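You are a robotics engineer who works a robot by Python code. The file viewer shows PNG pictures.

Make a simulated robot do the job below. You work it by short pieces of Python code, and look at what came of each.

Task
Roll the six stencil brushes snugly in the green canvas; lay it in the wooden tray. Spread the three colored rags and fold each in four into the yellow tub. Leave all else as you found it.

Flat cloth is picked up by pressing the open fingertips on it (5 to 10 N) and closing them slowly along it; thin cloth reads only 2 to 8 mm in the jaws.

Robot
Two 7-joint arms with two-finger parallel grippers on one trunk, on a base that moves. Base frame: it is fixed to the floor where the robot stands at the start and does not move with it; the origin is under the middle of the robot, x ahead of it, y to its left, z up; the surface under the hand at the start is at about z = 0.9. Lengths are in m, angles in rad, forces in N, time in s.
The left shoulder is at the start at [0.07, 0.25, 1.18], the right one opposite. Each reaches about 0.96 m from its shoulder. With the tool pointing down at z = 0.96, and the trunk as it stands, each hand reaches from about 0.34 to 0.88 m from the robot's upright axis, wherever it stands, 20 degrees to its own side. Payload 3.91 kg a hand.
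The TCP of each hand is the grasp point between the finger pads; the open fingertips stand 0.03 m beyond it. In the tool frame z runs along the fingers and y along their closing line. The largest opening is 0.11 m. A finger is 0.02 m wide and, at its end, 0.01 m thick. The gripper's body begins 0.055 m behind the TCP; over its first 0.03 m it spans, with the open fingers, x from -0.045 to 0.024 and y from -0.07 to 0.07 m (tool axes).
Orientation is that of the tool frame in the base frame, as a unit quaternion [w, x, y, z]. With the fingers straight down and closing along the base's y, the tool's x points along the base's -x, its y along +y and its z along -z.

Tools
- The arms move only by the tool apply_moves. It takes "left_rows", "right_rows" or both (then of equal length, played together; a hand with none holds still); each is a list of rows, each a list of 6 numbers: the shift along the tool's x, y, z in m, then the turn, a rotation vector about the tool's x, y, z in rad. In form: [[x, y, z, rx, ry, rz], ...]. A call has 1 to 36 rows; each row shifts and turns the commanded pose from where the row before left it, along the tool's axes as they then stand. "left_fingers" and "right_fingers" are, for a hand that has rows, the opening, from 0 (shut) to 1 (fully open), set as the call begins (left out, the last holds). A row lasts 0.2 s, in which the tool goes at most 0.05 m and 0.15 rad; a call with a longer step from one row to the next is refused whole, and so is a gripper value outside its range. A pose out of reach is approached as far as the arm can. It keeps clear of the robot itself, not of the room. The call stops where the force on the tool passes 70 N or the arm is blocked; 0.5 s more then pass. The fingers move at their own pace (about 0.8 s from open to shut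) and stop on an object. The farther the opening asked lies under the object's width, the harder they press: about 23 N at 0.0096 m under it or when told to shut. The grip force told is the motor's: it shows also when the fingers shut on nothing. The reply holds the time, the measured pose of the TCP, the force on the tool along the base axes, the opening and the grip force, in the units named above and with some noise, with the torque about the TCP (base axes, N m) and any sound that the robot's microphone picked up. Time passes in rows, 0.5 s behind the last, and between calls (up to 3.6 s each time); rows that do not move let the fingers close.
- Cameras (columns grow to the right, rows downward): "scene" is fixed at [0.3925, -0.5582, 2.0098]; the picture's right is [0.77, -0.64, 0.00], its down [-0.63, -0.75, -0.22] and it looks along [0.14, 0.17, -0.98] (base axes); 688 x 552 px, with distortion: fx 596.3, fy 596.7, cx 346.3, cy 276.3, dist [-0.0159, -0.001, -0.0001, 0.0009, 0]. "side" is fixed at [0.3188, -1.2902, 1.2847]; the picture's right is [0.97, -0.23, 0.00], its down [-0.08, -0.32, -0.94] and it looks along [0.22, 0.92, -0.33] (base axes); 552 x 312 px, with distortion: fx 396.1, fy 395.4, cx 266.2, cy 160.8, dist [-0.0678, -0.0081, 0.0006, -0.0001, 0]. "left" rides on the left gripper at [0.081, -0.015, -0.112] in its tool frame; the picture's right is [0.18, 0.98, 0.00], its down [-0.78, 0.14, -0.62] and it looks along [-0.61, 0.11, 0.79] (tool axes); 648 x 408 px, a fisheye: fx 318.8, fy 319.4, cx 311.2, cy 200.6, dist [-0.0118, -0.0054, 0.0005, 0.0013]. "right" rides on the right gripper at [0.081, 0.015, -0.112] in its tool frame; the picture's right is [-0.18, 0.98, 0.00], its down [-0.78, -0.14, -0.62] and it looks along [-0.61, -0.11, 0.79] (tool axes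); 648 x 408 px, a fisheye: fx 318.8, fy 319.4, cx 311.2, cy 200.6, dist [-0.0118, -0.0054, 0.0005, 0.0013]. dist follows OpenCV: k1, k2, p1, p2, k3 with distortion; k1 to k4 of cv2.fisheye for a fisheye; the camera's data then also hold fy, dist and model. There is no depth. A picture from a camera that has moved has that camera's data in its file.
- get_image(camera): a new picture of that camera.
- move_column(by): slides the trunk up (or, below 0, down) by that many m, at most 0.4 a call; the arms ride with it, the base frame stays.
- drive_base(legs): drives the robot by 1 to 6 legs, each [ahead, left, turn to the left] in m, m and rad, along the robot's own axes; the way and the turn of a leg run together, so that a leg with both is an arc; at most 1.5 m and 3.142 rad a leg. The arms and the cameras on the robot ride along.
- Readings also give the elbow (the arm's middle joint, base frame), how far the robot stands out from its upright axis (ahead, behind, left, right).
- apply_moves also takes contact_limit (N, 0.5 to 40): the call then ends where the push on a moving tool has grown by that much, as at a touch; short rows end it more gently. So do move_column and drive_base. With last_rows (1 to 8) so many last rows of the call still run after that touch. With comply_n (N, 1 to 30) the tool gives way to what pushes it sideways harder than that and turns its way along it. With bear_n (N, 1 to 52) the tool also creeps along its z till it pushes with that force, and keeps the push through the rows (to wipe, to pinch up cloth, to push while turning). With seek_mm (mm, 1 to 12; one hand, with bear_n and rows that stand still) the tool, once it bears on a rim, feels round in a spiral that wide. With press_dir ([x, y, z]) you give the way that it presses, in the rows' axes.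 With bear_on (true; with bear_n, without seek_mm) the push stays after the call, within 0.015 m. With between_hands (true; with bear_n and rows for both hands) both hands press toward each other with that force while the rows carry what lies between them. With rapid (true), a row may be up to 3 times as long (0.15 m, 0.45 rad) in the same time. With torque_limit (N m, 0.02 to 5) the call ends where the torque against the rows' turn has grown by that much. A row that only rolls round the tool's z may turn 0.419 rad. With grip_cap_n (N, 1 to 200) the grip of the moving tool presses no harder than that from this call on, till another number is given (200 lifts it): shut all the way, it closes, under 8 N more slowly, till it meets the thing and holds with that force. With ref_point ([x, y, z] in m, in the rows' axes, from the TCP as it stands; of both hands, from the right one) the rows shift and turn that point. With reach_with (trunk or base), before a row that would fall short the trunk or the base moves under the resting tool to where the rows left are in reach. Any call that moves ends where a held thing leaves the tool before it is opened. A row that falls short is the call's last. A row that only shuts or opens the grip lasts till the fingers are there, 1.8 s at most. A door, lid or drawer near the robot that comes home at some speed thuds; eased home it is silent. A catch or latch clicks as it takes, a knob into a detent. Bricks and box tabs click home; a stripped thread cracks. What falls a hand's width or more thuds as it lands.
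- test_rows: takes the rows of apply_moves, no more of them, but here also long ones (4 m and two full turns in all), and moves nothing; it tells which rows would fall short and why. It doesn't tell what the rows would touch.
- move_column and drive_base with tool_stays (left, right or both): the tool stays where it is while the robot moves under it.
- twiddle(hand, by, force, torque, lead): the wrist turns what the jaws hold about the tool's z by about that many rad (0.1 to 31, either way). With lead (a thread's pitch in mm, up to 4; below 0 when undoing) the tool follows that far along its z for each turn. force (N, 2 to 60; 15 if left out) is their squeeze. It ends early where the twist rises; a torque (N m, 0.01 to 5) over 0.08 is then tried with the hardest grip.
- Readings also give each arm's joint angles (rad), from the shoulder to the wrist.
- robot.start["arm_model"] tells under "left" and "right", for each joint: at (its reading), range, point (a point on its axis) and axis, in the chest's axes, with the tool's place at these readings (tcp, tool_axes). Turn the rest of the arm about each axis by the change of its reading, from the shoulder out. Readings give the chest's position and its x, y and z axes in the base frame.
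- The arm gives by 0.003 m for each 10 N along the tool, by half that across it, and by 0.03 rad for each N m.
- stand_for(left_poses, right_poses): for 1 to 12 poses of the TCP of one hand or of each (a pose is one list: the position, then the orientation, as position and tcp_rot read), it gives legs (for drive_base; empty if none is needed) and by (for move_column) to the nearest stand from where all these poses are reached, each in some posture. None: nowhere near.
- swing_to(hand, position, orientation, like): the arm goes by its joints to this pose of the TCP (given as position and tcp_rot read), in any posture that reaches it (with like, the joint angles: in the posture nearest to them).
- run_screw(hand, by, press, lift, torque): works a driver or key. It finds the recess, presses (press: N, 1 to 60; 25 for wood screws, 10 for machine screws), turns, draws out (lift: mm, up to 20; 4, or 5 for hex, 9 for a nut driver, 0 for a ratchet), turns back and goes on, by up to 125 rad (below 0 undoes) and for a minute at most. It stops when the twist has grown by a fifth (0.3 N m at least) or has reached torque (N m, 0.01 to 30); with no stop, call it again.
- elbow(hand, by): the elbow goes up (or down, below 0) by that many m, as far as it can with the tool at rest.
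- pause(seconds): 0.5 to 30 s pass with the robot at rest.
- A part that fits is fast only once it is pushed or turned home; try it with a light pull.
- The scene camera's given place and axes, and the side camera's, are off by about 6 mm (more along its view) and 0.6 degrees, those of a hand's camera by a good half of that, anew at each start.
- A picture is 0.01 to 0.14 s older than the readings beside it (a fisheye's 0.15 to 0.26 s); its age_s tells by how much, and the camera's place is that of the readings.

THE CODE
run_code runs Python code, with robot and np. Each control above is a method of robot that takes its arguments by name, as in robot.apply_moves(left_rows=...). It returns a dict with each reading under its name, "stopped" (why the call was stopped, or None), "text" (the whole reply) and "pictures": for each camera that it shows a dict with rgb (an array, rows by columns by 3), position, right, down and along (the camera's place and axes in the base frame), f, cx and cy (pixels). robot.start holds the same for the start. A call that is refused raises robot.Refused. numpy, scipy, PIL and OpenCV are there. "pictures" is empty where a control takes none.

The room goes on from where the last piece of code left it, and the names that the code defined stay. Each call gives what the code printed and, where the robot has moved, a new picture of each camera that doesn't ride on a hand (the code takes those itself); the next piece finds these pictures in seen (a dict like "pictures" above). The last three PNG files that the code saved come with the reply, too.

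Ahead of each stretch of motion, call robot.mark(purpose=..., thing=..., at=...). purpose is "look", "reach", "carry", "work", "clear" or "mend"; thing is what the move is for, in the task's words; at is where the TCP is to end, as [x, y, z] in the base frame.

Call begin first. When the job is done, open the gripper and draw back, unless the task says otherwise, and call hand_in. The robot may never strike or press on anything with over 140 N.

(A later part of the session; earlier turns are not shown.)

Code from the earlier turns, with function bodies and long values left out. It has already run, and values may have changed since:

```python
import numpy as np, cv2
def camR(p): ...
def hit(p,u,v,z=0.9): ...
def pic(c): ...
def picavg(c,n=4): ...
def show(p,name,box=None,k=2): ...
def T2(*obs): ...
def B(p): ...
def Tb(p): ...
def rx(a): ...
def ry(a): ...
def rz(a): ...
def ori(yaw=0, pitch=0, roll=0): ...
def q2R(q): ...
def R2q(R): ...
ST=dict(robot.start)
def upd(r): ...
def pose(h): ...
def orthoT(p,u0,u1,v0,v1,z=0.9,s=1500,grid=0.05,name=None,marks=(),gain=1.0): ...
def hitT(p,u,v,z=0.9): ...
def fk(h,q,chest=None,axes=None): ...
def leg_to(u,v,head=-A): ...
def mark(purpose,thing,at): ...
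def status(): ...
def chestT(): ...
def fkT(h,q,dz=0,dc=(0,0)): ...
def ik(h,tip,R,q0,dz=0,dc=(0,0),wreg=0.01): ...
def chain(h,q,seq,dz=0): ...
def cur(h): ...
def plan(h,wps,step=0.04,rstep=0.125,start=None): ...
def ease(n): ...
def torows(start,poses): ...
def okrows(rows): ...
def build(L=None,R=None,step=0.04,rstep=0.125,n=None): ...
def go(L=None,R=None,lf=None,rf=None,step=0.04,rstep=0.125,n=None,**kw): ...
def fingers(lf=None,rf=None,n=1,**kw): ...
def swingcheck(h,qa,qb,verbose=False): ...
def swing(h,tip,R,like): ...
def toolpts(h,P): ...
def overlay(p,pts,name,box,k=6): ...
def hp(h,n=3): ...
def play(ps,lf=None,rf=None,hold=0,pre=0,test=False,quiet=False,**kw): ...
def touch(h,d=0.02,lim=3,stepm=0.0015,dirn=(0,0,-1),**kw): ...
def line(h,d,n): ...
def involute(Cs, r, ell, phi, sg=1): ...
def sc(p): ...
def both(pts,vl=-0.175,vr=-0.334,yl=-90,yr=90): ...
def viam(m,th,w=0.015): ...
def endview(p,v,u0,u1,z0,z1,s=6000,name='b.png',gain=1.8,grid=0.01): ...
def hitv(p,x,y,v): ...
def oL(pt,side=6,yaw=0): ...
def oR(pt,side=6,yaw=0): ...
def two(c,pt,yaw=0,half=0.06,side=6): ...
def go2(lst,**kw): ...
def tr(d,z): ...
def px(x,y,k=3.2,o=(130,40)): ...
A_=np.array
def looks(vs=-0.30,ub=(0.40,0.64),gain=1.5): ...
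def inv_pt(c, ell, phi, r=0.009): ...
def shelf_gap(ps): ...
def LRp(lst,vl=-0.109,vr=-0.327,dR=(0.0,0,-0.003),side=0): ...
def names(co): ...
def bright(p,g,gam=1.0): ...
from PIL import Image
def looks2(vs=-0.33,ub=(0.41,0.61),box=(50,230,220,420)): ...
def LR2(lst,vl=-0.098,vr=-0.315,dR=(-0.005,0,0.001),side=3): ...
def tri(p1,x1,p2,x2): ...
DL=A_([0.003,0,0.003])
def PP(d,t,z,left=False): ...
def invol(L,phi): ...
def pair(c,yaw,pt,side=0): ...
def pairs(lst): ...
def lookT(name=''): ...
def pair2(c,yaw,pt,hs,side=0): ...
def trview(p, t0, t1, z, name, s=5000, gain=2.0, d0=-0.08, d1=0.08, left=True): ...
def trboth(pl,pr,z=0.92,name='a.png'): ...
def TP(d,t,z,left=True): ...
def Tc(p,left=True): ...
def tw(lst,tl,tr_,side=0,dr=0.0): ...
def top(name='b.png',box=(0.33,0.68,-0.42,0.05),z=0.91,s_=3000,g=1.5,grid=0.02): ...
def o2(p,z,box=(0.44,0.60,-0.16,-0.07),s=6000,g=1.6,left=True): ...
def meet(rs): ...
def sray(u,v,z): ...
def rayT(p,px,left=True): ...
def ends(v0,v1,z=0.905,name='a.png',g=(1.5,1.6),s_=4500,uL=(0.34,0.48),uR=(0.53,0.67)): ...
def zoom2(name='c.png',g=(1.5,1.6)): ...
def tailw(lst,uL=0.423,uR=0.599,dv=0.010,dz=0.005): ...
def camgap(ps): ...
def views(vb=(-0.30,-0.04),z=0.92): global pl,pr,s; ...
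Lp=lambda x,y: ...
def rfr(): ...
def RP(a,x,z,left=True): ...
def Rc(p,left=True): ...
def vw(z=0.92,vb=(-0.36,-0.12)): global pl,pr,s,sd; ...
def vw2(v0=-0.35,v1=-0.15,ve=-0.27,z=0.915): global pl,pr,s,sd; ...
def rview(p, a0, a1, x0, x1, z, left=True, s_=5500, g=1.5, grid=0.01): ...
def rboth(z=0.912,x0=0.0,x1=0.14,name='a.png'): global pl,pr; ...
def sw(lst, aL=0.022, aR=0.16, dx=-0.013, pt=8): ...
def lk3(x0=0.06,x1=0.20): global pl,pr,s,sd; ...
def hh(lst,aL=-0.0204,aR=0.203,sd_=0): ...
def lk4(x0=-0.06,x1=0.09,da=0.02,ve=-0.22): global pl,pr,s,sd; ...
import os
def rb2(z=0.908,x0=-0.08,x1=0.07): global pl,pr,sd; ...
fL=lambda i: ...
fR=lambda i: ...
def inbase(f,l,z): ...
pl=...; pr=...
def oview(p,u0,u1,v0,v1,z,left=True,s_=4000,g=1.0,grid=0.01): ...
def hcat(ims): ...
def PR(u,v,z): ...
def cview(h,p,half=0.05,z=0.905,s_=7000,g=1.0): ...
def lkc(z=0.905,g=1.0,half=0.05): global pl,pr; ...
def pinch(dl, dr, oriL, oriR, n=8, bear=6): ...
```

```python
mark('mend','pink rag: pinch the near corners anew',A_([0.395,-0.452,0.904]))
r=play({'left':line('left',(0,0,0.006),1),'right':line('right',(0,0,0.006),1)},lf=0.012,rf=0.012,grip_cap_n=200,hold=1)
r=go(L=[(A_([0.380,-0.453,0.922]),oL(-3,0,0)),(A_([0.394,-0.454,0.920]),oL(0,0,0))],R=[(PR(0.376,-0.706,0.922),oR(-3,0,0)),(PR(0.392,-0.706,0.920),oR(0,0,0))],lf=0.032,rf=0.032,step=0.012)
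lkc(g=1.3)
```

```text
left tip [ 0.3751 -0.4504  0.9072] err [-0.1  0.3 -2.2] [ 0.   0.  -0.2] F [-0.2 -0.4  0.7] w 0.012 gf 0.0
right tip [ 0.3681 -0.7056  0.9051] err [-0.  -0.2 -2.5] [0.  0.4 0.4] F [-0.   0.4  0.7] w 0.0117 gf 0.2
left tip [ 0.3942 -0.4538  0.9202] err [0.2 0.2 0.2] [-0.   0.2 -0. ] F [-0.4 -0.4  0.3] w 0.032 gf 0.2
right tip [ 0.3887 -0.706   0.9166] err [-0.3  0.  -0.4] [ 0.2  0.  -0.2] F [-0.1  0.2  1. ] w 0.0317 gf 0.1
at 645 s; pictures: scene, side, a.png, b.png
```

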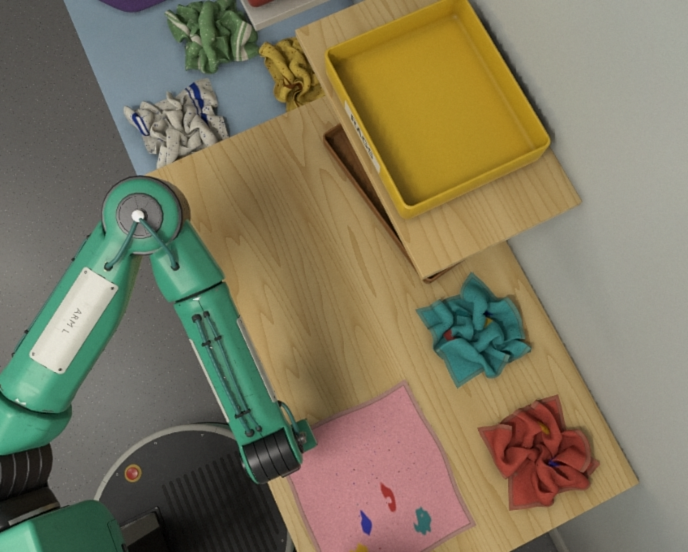

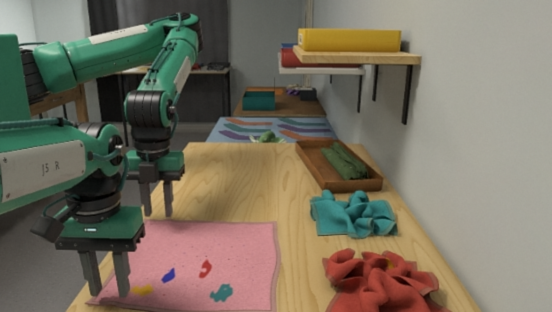

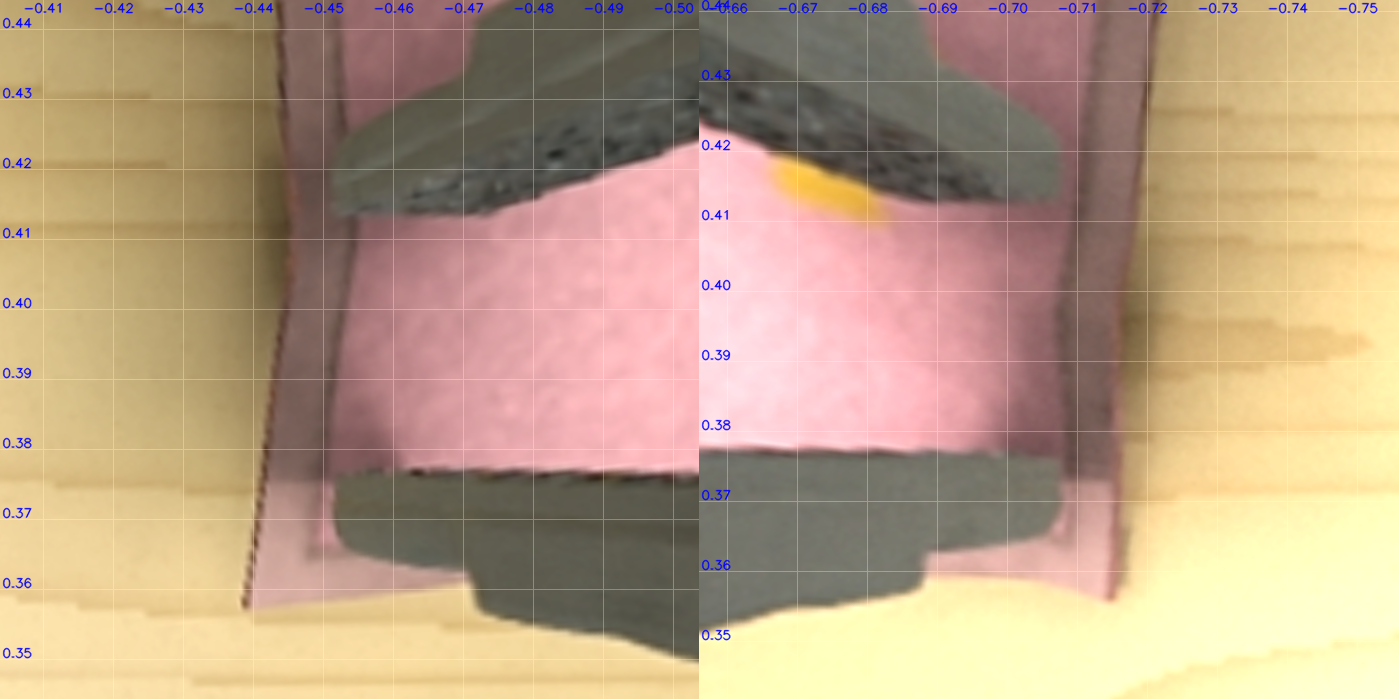

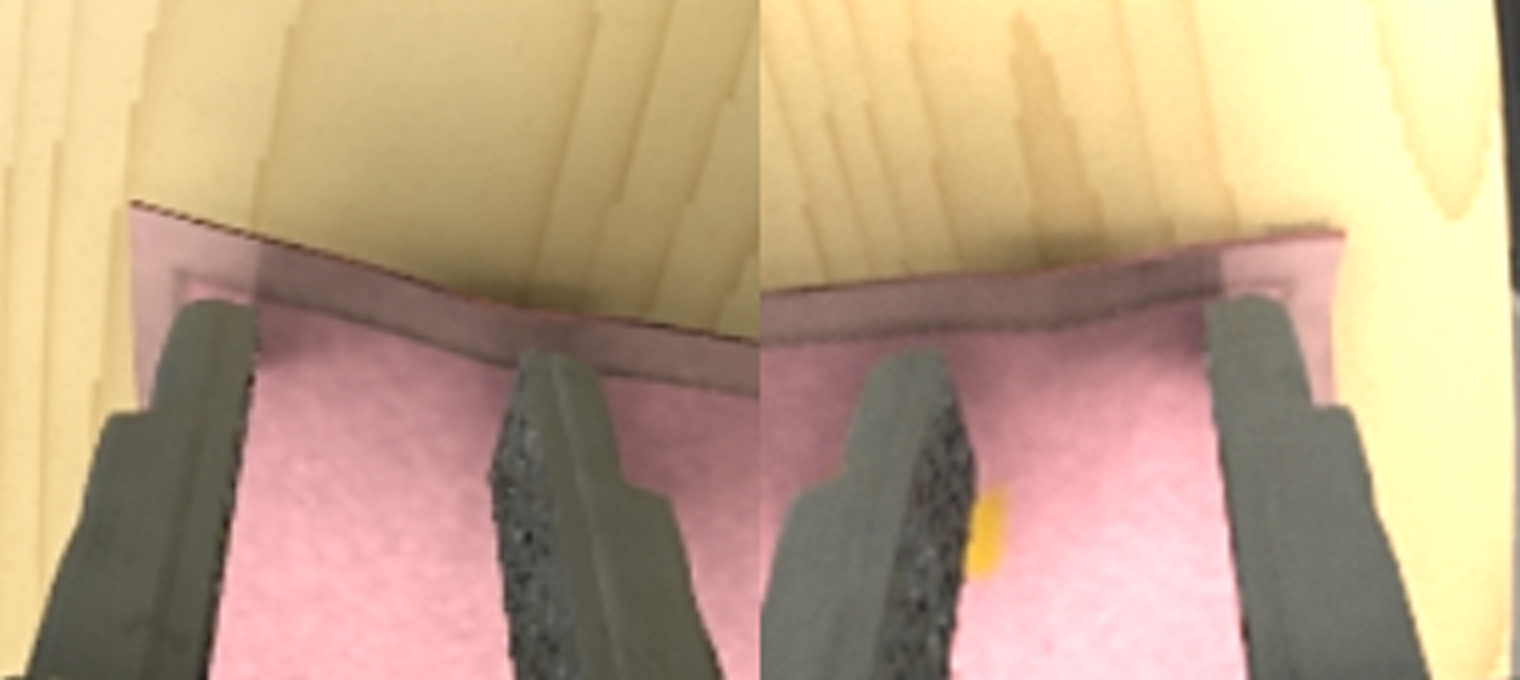

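```python
r=go(L=[(A_([0.382,-0.453,0.913]),oL(0,0,0)),(A_([0.380,-0.453,0.906]),oL(0,0,0))],R=[(PR(0.381,-0.704,0.913),oR(0,0,0)),(PR(0.379,-0.704,0.907),oR(0,0,0))],step=0.01)
r=play({'left':[cur('left')]*4,'right':[cur('right')]*4},bear_n=6)
r=pinch((0.008,0,0),(0.008,0,0),lambda f:oL(0,0,0),lambda f:oR(0,0,0),n=11)
lkc(g=1.4)
```

```text
left tip [ 0.3799 -0.4526  0.9066] err [-0.1  0.4  0.6] [ 0.2  0.  -0. ] F [-0.2 -0.3  0.5] w 0.032 gf 0.1
right tip [ 0.3757 -0.7041  0.9044] err [-0.3 -0.1  0.4] [ 0.   0.  -0.2] F [0.2 0.6 0.9] w 0.0317 gf 0.1
left tip [ 0.3798 -0.4531  0.9037] err [-0.1 -0.5 -2.9] [-0.1 -0.2  0.2] F [-0.6 -0.6  4.1] w 0.032 gf 0.0
right tip [ 0.376  -0.7039  0.9014] err [ 0.3  0.1 -3. ] [-0.1 -0.1  0. ] F [-0.3 -1.2  7.1] w 0.0317 gf 0.0
left tip [ 0.3872 -0.4537  0.9037] err [-0.7 -0.6  0. ] [-0.2 -0.1 -0. ] F [-0.5 -0.9  7.1] w 0.0 gf 0.8
right tip [ 0.3835 -0.703   0.9017] err [-0.5  0.9  0.3] [-0.1 -0.1  0.4] F [-1.7  0.6  6.2] w 0.0027 gf 7.4
at 650 s; pictures: scene, side, a.png, b.png
```

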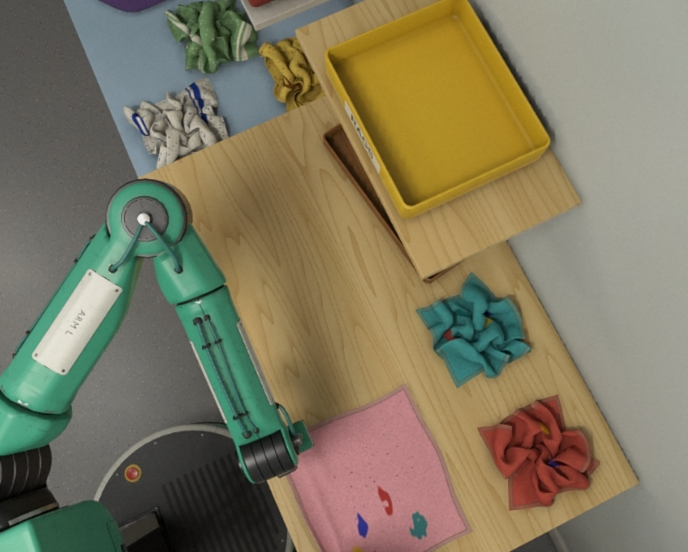

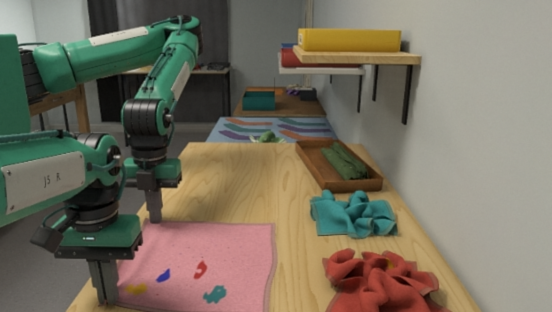

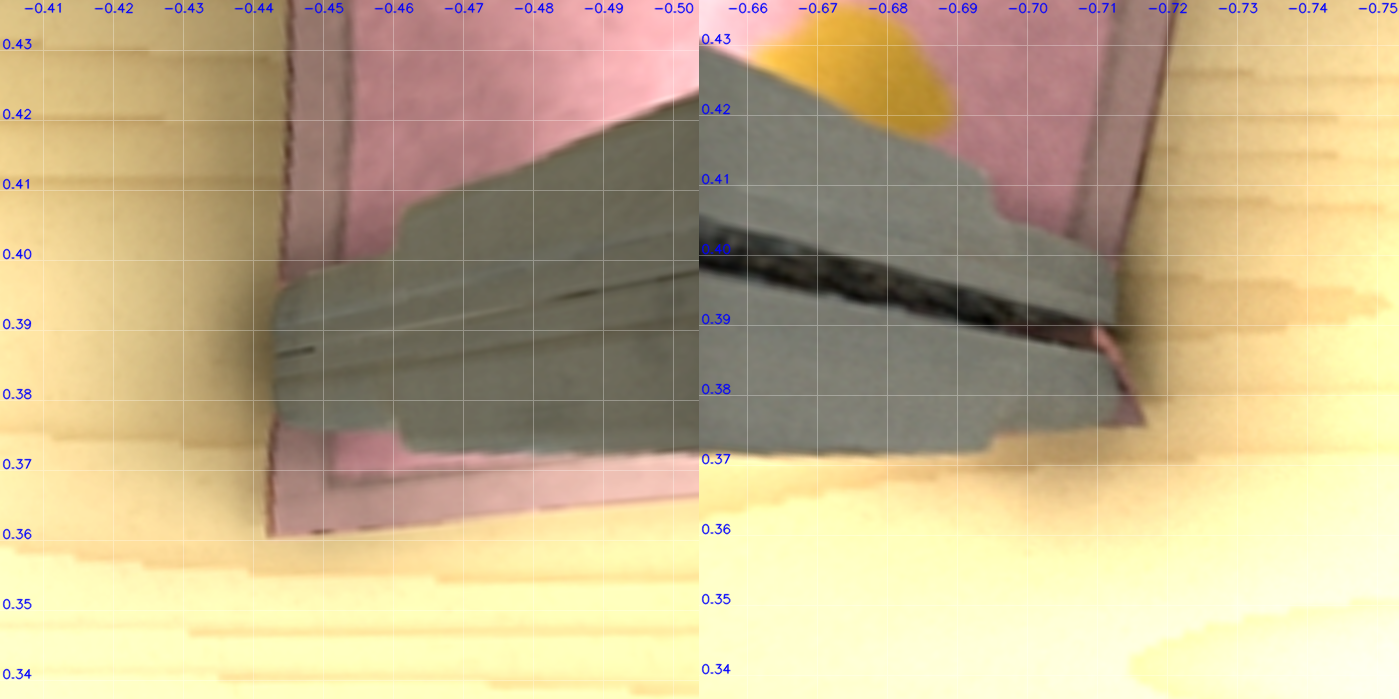

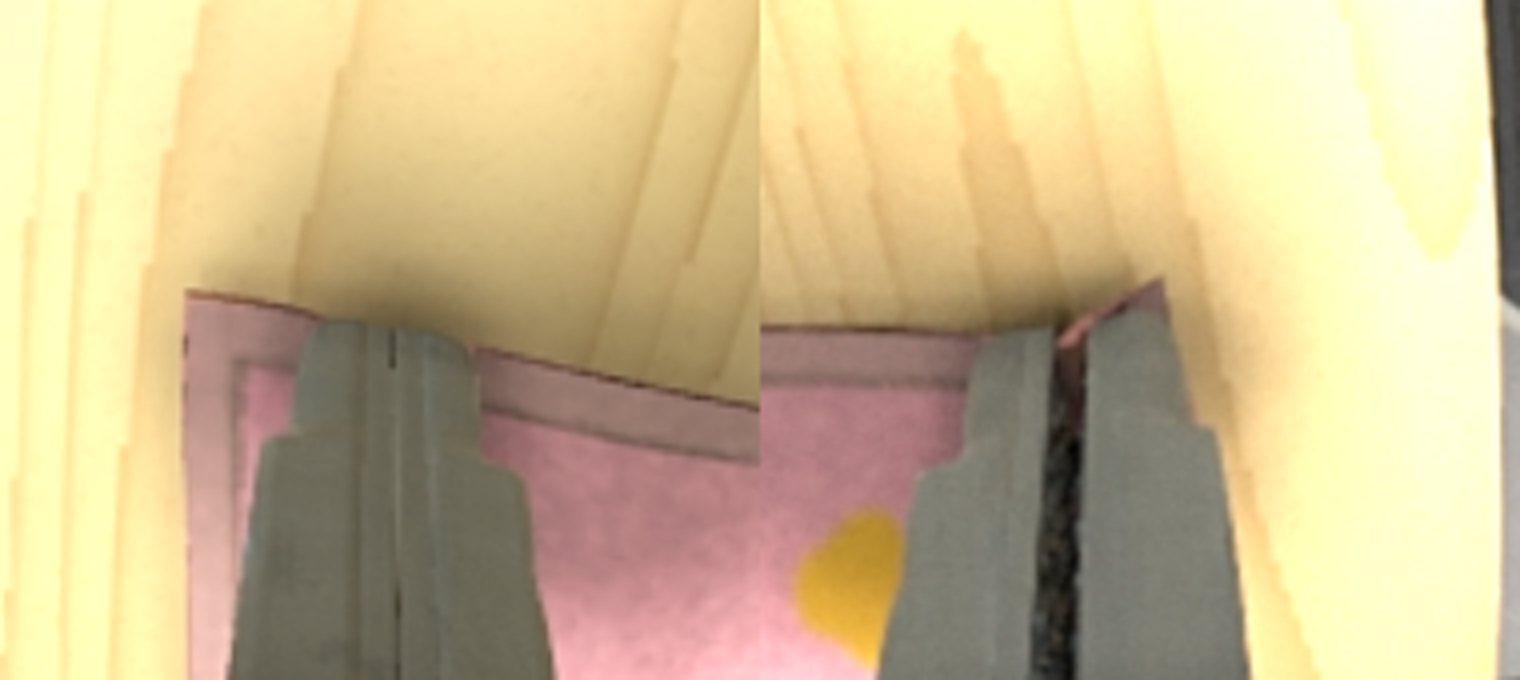

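```python
print([k for k in ST.keys()])
r=play({'left':line('left',(0,0,0.006),1)},lf=0.038,grip_cap_n=200,hold=1)
T0=Tb(ST['left_wrist_torque']) if 'left_wrist_torque' in ST else None; F0=Tb(ST['left_wrist_force'])
print(T0,F0)
r=go(L=[(A_([0.386,-0.455,0.906]),oL(-1.0,0,0))],step=0.01)
r=play({'left':[cur('left')]*5},bear_n=8)
print(r['text'])
```

```text
['stopped', 'text', 'time', 'left_position', 'left_tcp_rot', 'left_wrist_force', 'left_ft_torque', 'left_grip_width', 'left_gripper_force', 'left_joint angles', 'left_elbow', 'right_position', 'right_tcp_rot', 'right_wrist_force', 'right_ft_torque', 'right_grip_width', 'right_gripper_force', 'right_joint angles', 'right_elbow', 'trunk travel left (down, up)', 'robot x, y, heading', 'stands out', 'chest position', 'chest axes', 'pictures', 'arm_model', "left joints allow a turn about the tool's z of", "right joints allow a turn about the tool's z of", 'stopped in row 6 (left hand)', 'stopped in row 9 (right hand)', 'left_mean force', 'right_mean force', 'stopped in row 5 (left hand)', 'stopped in row 13 (left hand)', 'left hand out of reach, approached as far as the arm can', 'stopped in row 7 (right hand)', 'stopped in row 8 (right hand)', 'stopped in row 10 (right hand)', 'stopped in row 3 (right hand)', 'stopped in row 4 (right hand)']
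left tip [ 0.3877 -0.4533  0.9075] err [ 0.6  0.4 -2.2] [ 0.1  0.1 -0. ] F [-0.5 -0.4  0.4] w 0.0381 gf 0.0
None [-0.50577458 -0.44067229  0.4       ]
left tip [ 0.3853 -0.4549  0.9056] err [-0.7  0.1 -0.4] [ 0.3  0.2 -0. ] F [-0.4 -0.5  0.5] w 0.0381 gf 0.1
left tip [ 0.3856 -0.455   0.9037] err [ 0.3 -0.1 -1.9] [-0.   0.2  0. ] F [-0.1 -0.1  8.1] w 0.0379 gf 0.0
time: 652.6
left_position: [0.259, -0.5371, 0.9337]
left_tcp_rot: [0.003, 0.791, 0.612, 0.005]
left_wrist_force: [-0.1, -0.1, 8.1]
left_mean force: [-0.12, -0.06, 6.06]
left_ft_torque: [0.02, 0.01, -0.01]
left_grip_width: 0.0379
left_gripper_force: 0.0
left_joint angles: [1.826, 0.574, -2.018, 2.253, 1.534, -1.204, 0.079]
left_elbow: [0.3459, -0.2031, 1.2601]
right_position: [0.1954, -0.7768, 0.9317]
right_tcp_rot: [0.0, -0.615, 0.789, -0.001]
right_wrist_force: [-0.7, 0.5, 6.0]
right_mean force: [-0.79, 0.53, 5.64]
right_ft_torque: [0.0, -0.01, -0.01]
right_grip_width: 0.0027
right_gripper_force: 8.3
right_joint angles: [1.646, 0.731, -1.838, 2.283, 1.466, -1.37, -0.031]
right_elbow: [0.0731, -1.1178, 1.199]
left joints allow a turn about the tool's z of: [2.967, -2.967]
trunk travel left (down, up): [-0.616, 0.324]
robot x, y, heading: [-0.163, -0.5286, -0.261]
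stands out: [0.48, 0.29, 0.53, 0.58]
chest position: [-0.1607, -0.5357, 1.1805]
chest axes: [[0.966, -0.2586, -0.0029], [0.2586, 0.966, 0.0002], [0.0027, -0.0009, 1.0]]
at 653 s; pictures: scene, side
```

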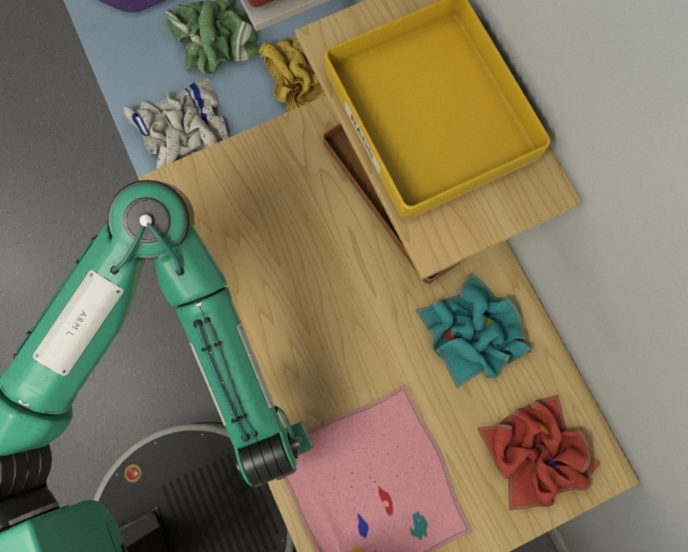

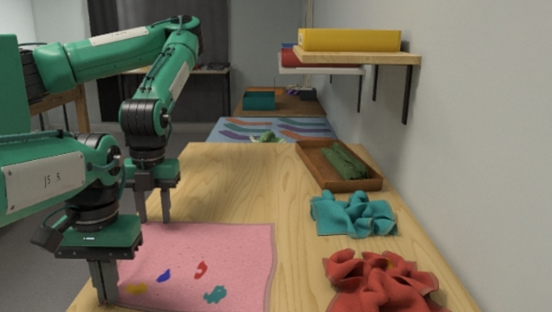

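```python
r=play({'left':line('left',(0.006,0,0),13)},lf=0,bear_n=8,grip_cap_n=7.8,hold=3)
lkc(g=1.4)
```

```text
left tip [ 0.3916 -0.4552  0.9037] err [ 0.1 -0.1  0. ] [-0.1 -0.1 -0.2] F [-2.6 -0.8  7.8] w 0.0 gf 5.4
at 659 s; pictures: scene, side, a.png, b.png
```

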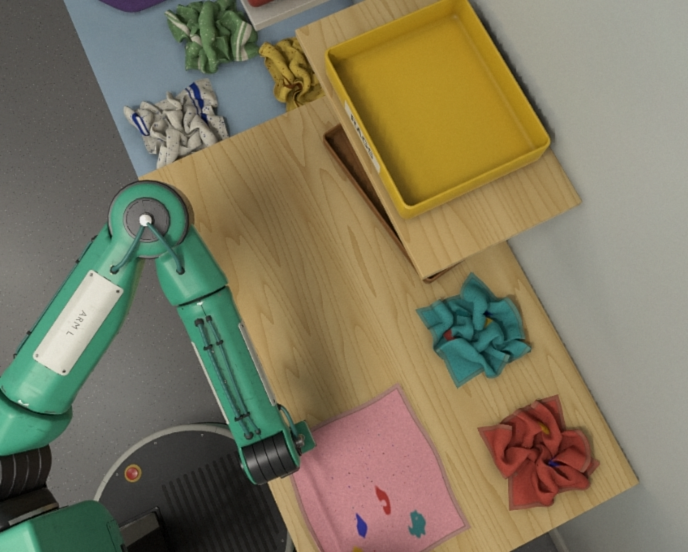

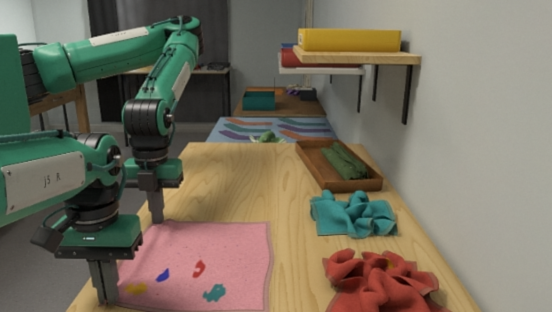

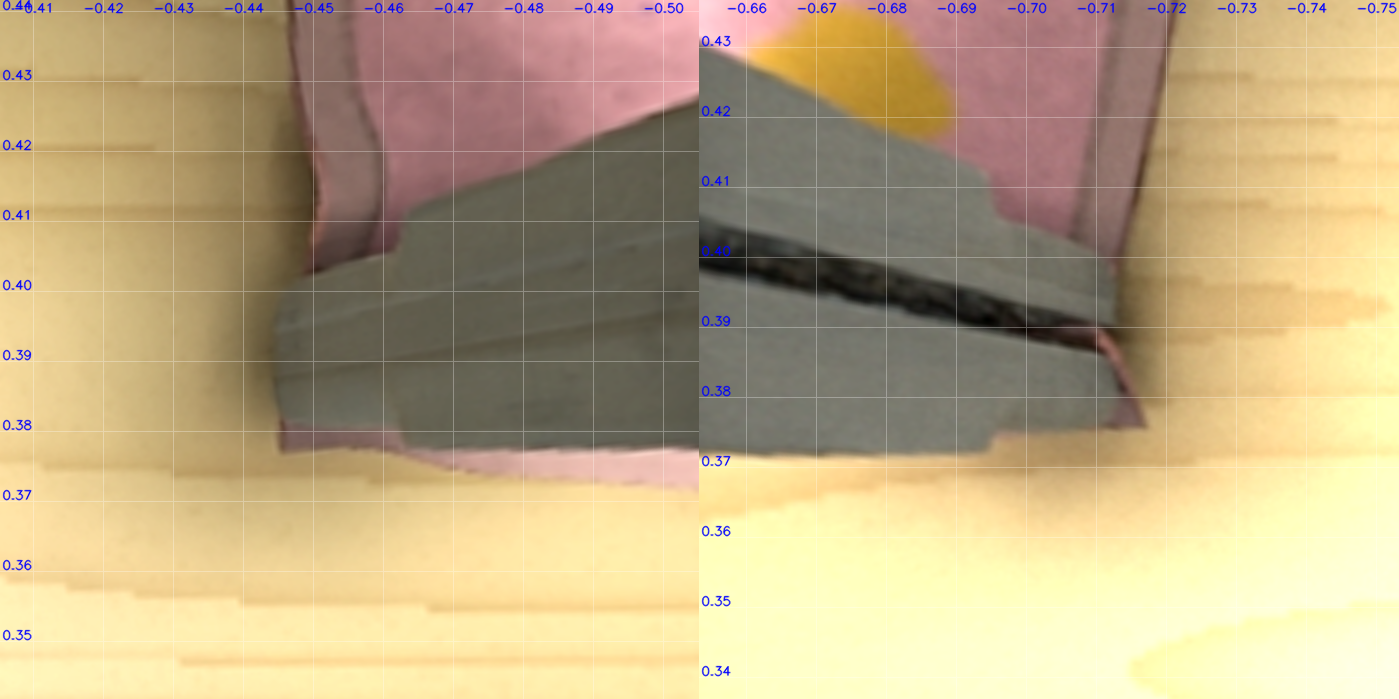

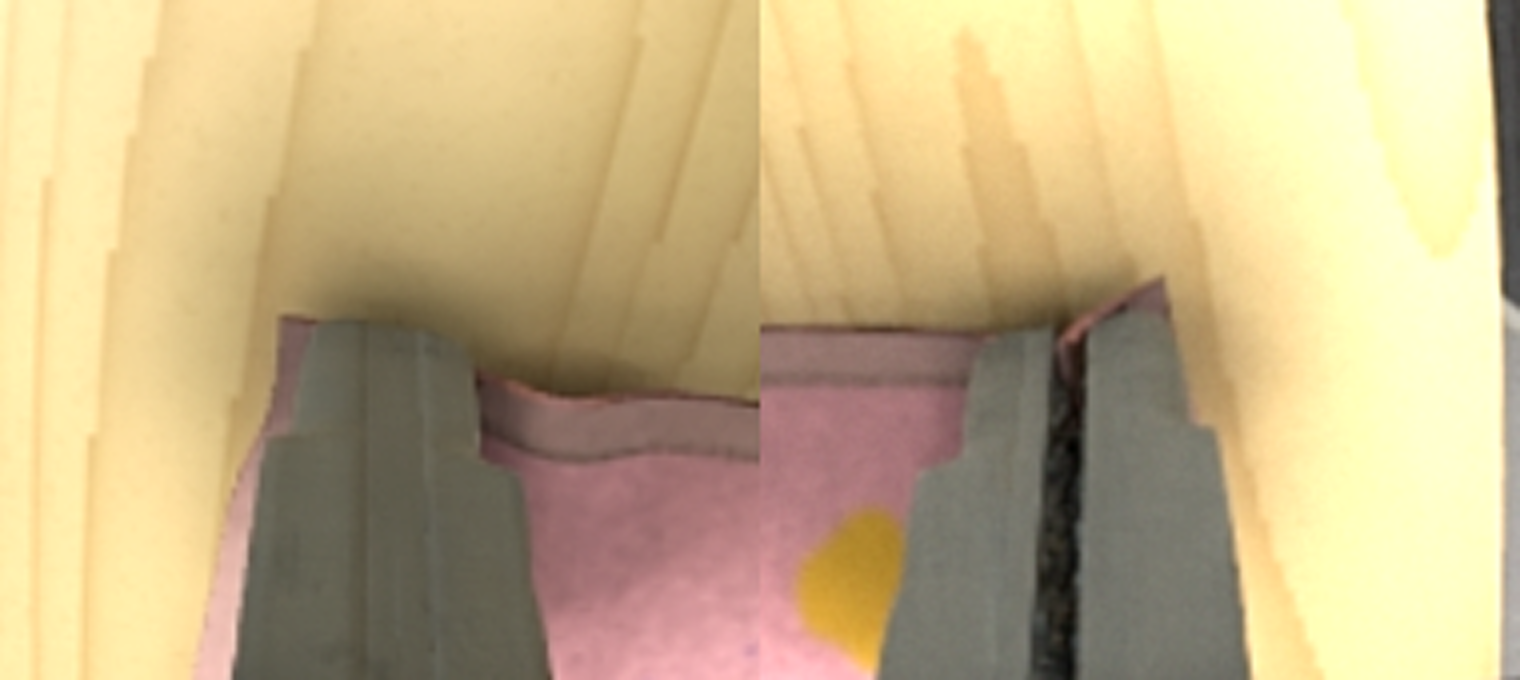

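```python
sd=picavg('side',16); show(bright(sd,1.4,0.8),'a.png',(120,195,200,245),16)
pl=hp('left',12); show(bright(pl,1.6,0.8),'b.png',(250,110,390,250),8)
s=top('c.png',(0.33,0.68,-0.76,-0.40),0.904,2600,1.1)
```

```text
at 659 s; pictures: a.png, b.png, c.png
```

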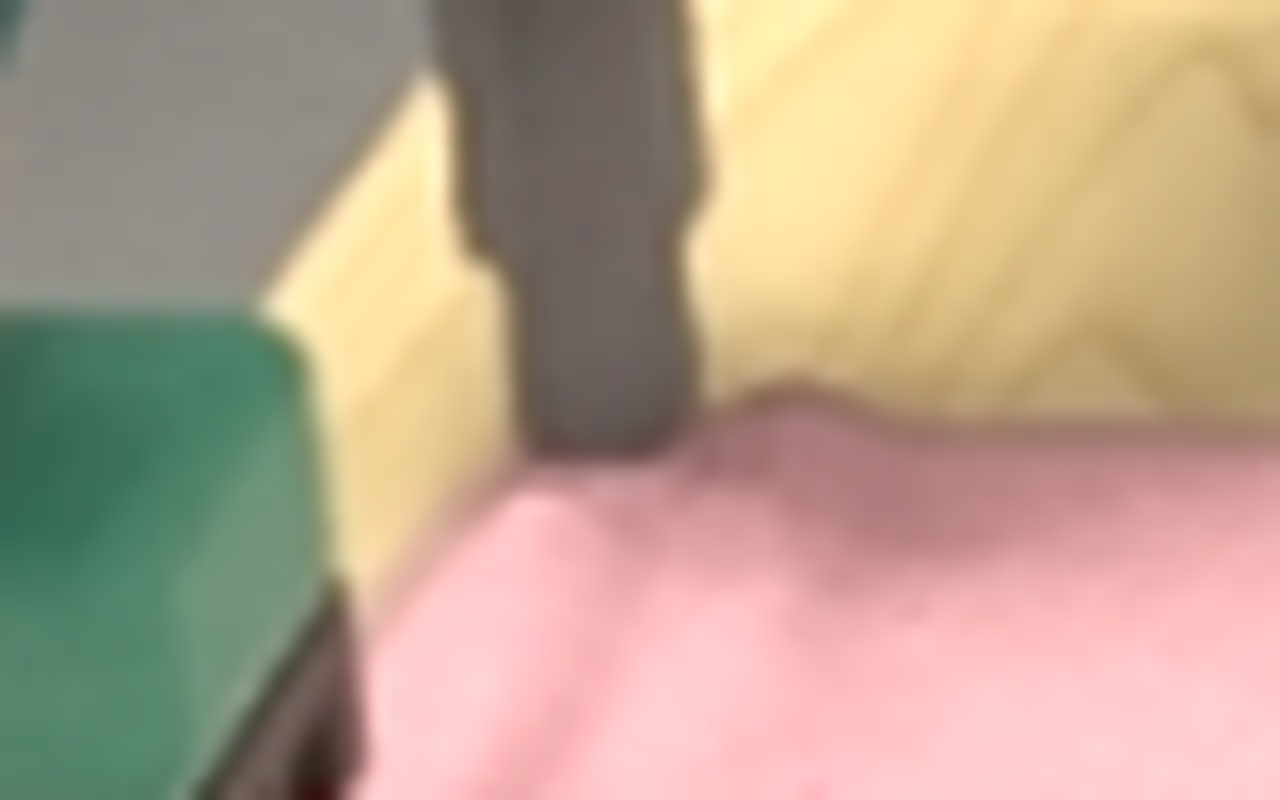

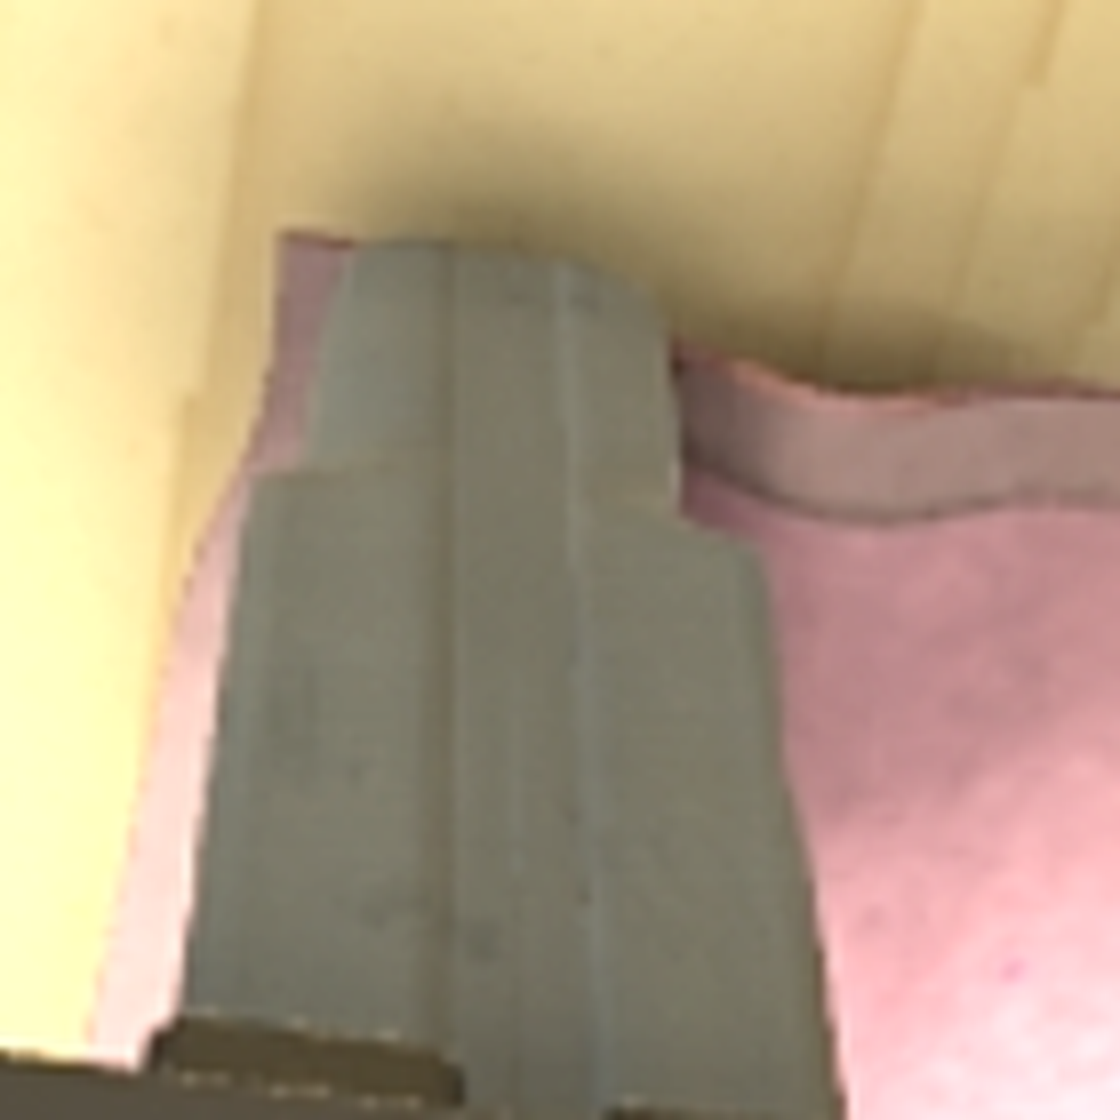

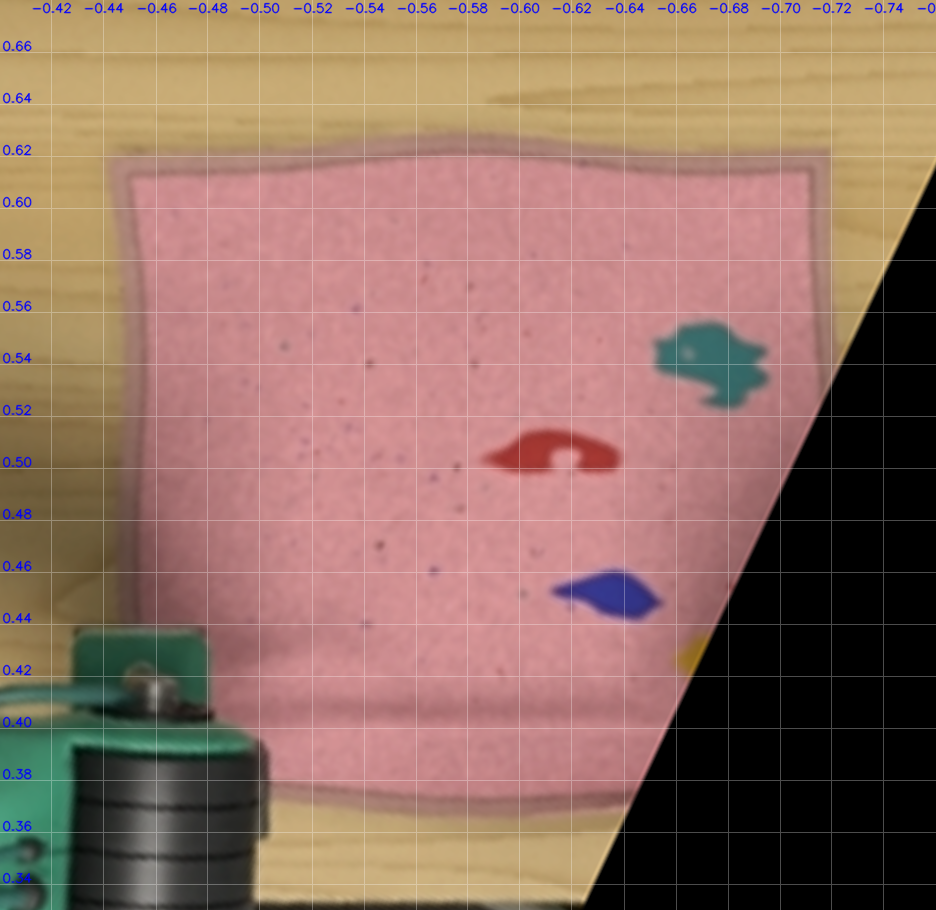

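```python
r=go(L=[(A_([0.390,-0.455,0.914]),oL(-0.8,0,0)),(A_([0.382,-0.455,0.922]),oL(-0.8,0,0))],step=0.01,grip_cap_n=200)
r=fingers(lf=0.052,n=2)
lkc(g=1.3,half=0.06)
```

```text
left tip [ 0.3828 -0.4549  0.9191] err [ 0.8  0.1 -2.9] [ 0.1 -0.2  0.2] F [-0.3 -0.4  0.2] w 0.0 gf 5.3
left tip [ 0.3824 -0.4552  0.919 ] err [-0.4 -0.3 -0.1] [0.1 0.1 0. ] F [-0.4 -0.1  0.3] w 0.0517 gf 0.1
at 661 s; pictures: scene, side, a.png, b.png
```

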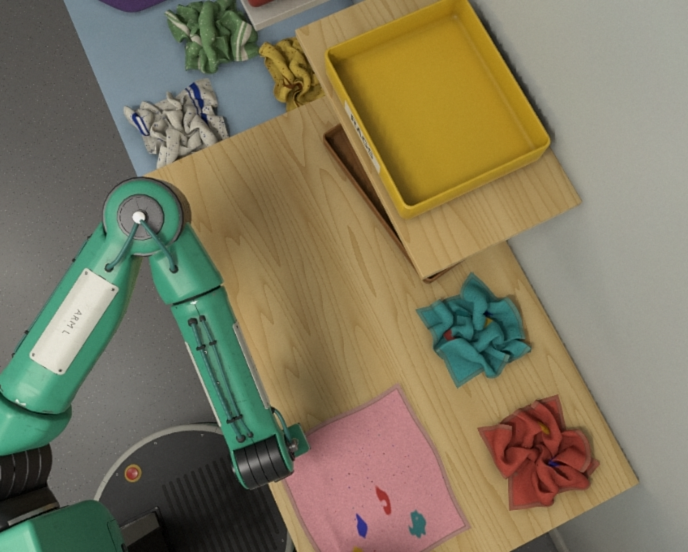

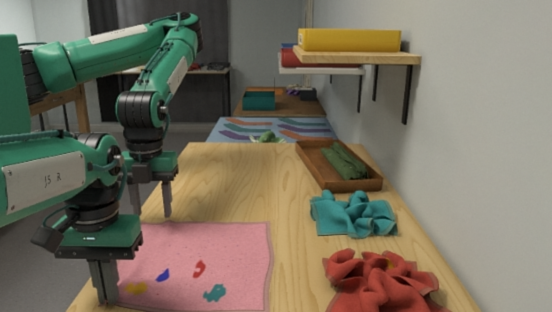

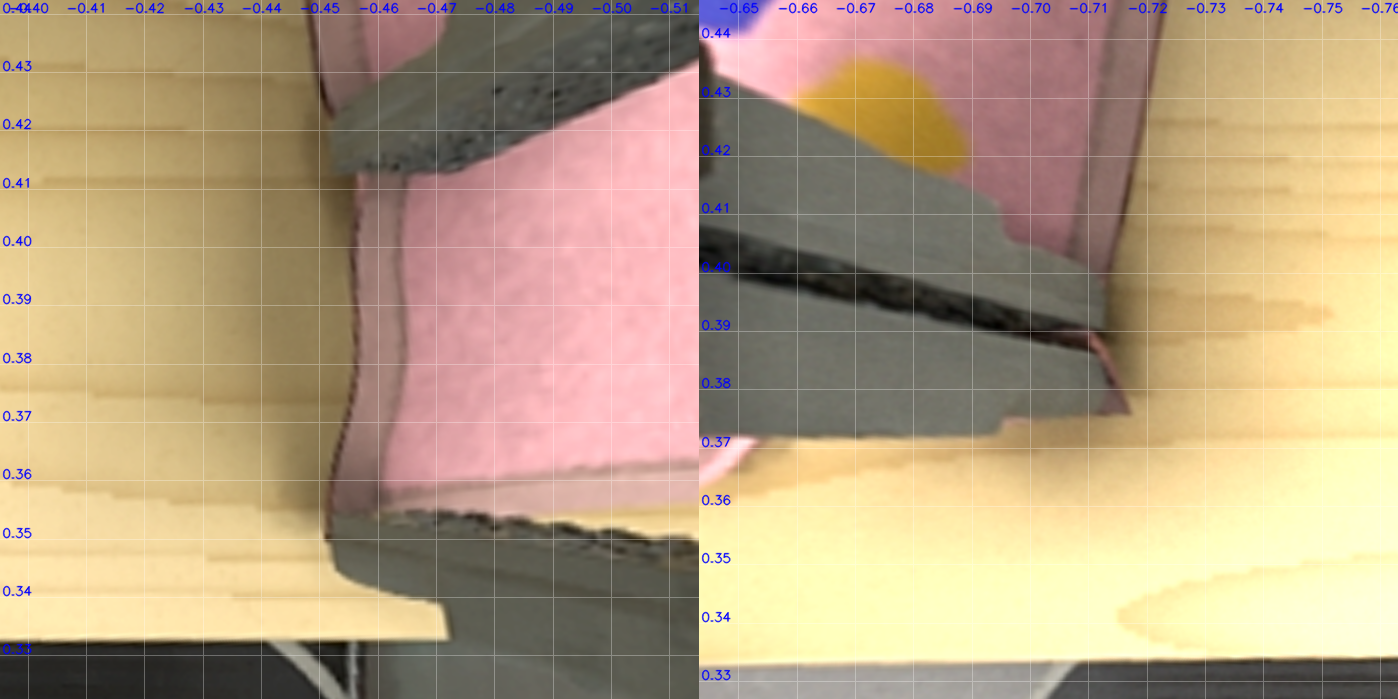

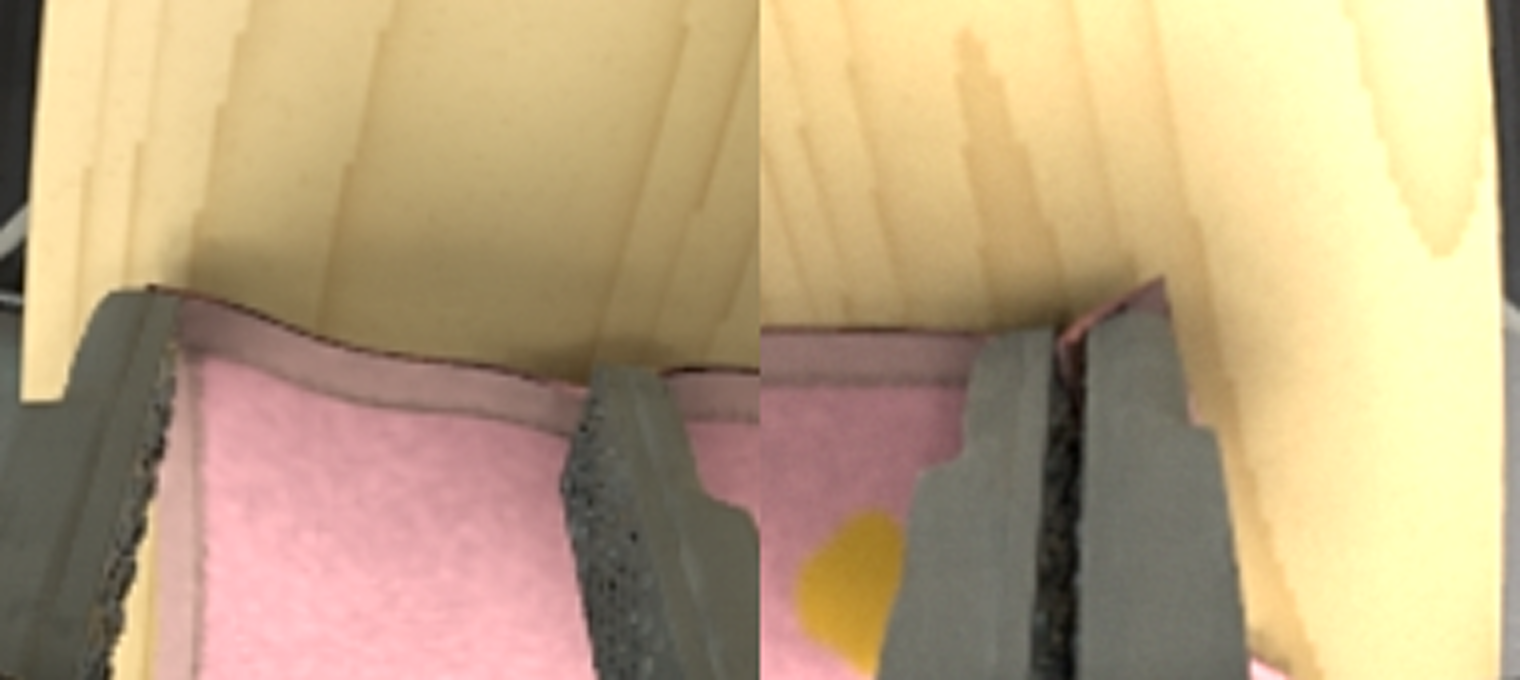

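```python
r=go(L=[(A_([0.378,-0.463,0.914]),oL(-0.8,0,0)),(A_([0.378,-0.463,0.9055]),oL(-0.8,0,0))],lf=0.046,step=0.01)
r=play({'left':[cur('left')]*3},bear_n=6)
print(Tb(ST['left_ft_torque']).round(3))
r=play({'left':line('left',(0.010,0,0),16)},lf=0,bear_n=6,grip_cap_n=7.8,hold=3)
lkc(g=1.4)
```

```text
left tip [ 0.3785 -0.4631  0.9054] err [ 0.5 -0.1 -0.1] [0.2 0.1 0.2] F [-0.4 -0.4  0.7] w 0.0458 gf 0.1
left tip [ 0.3783 -0.4628  0.9037] err [-0.2  0.3 -1.7] [0. 0. 0.] F [-0.2 -0.8  7.7] w 0.0456 gf 0.0
[-0.005  0.061  0.01 ]
left tip [ 0.3876 -0.463   0.9037] err [-0.7 -0.2  0. ] [-0.4 -0.1 -0.1] F [-1.  -0.3  6.9] w 0.0029 gf 6.4
at 670 s; pictures: scene, side, a.png, b.png
```

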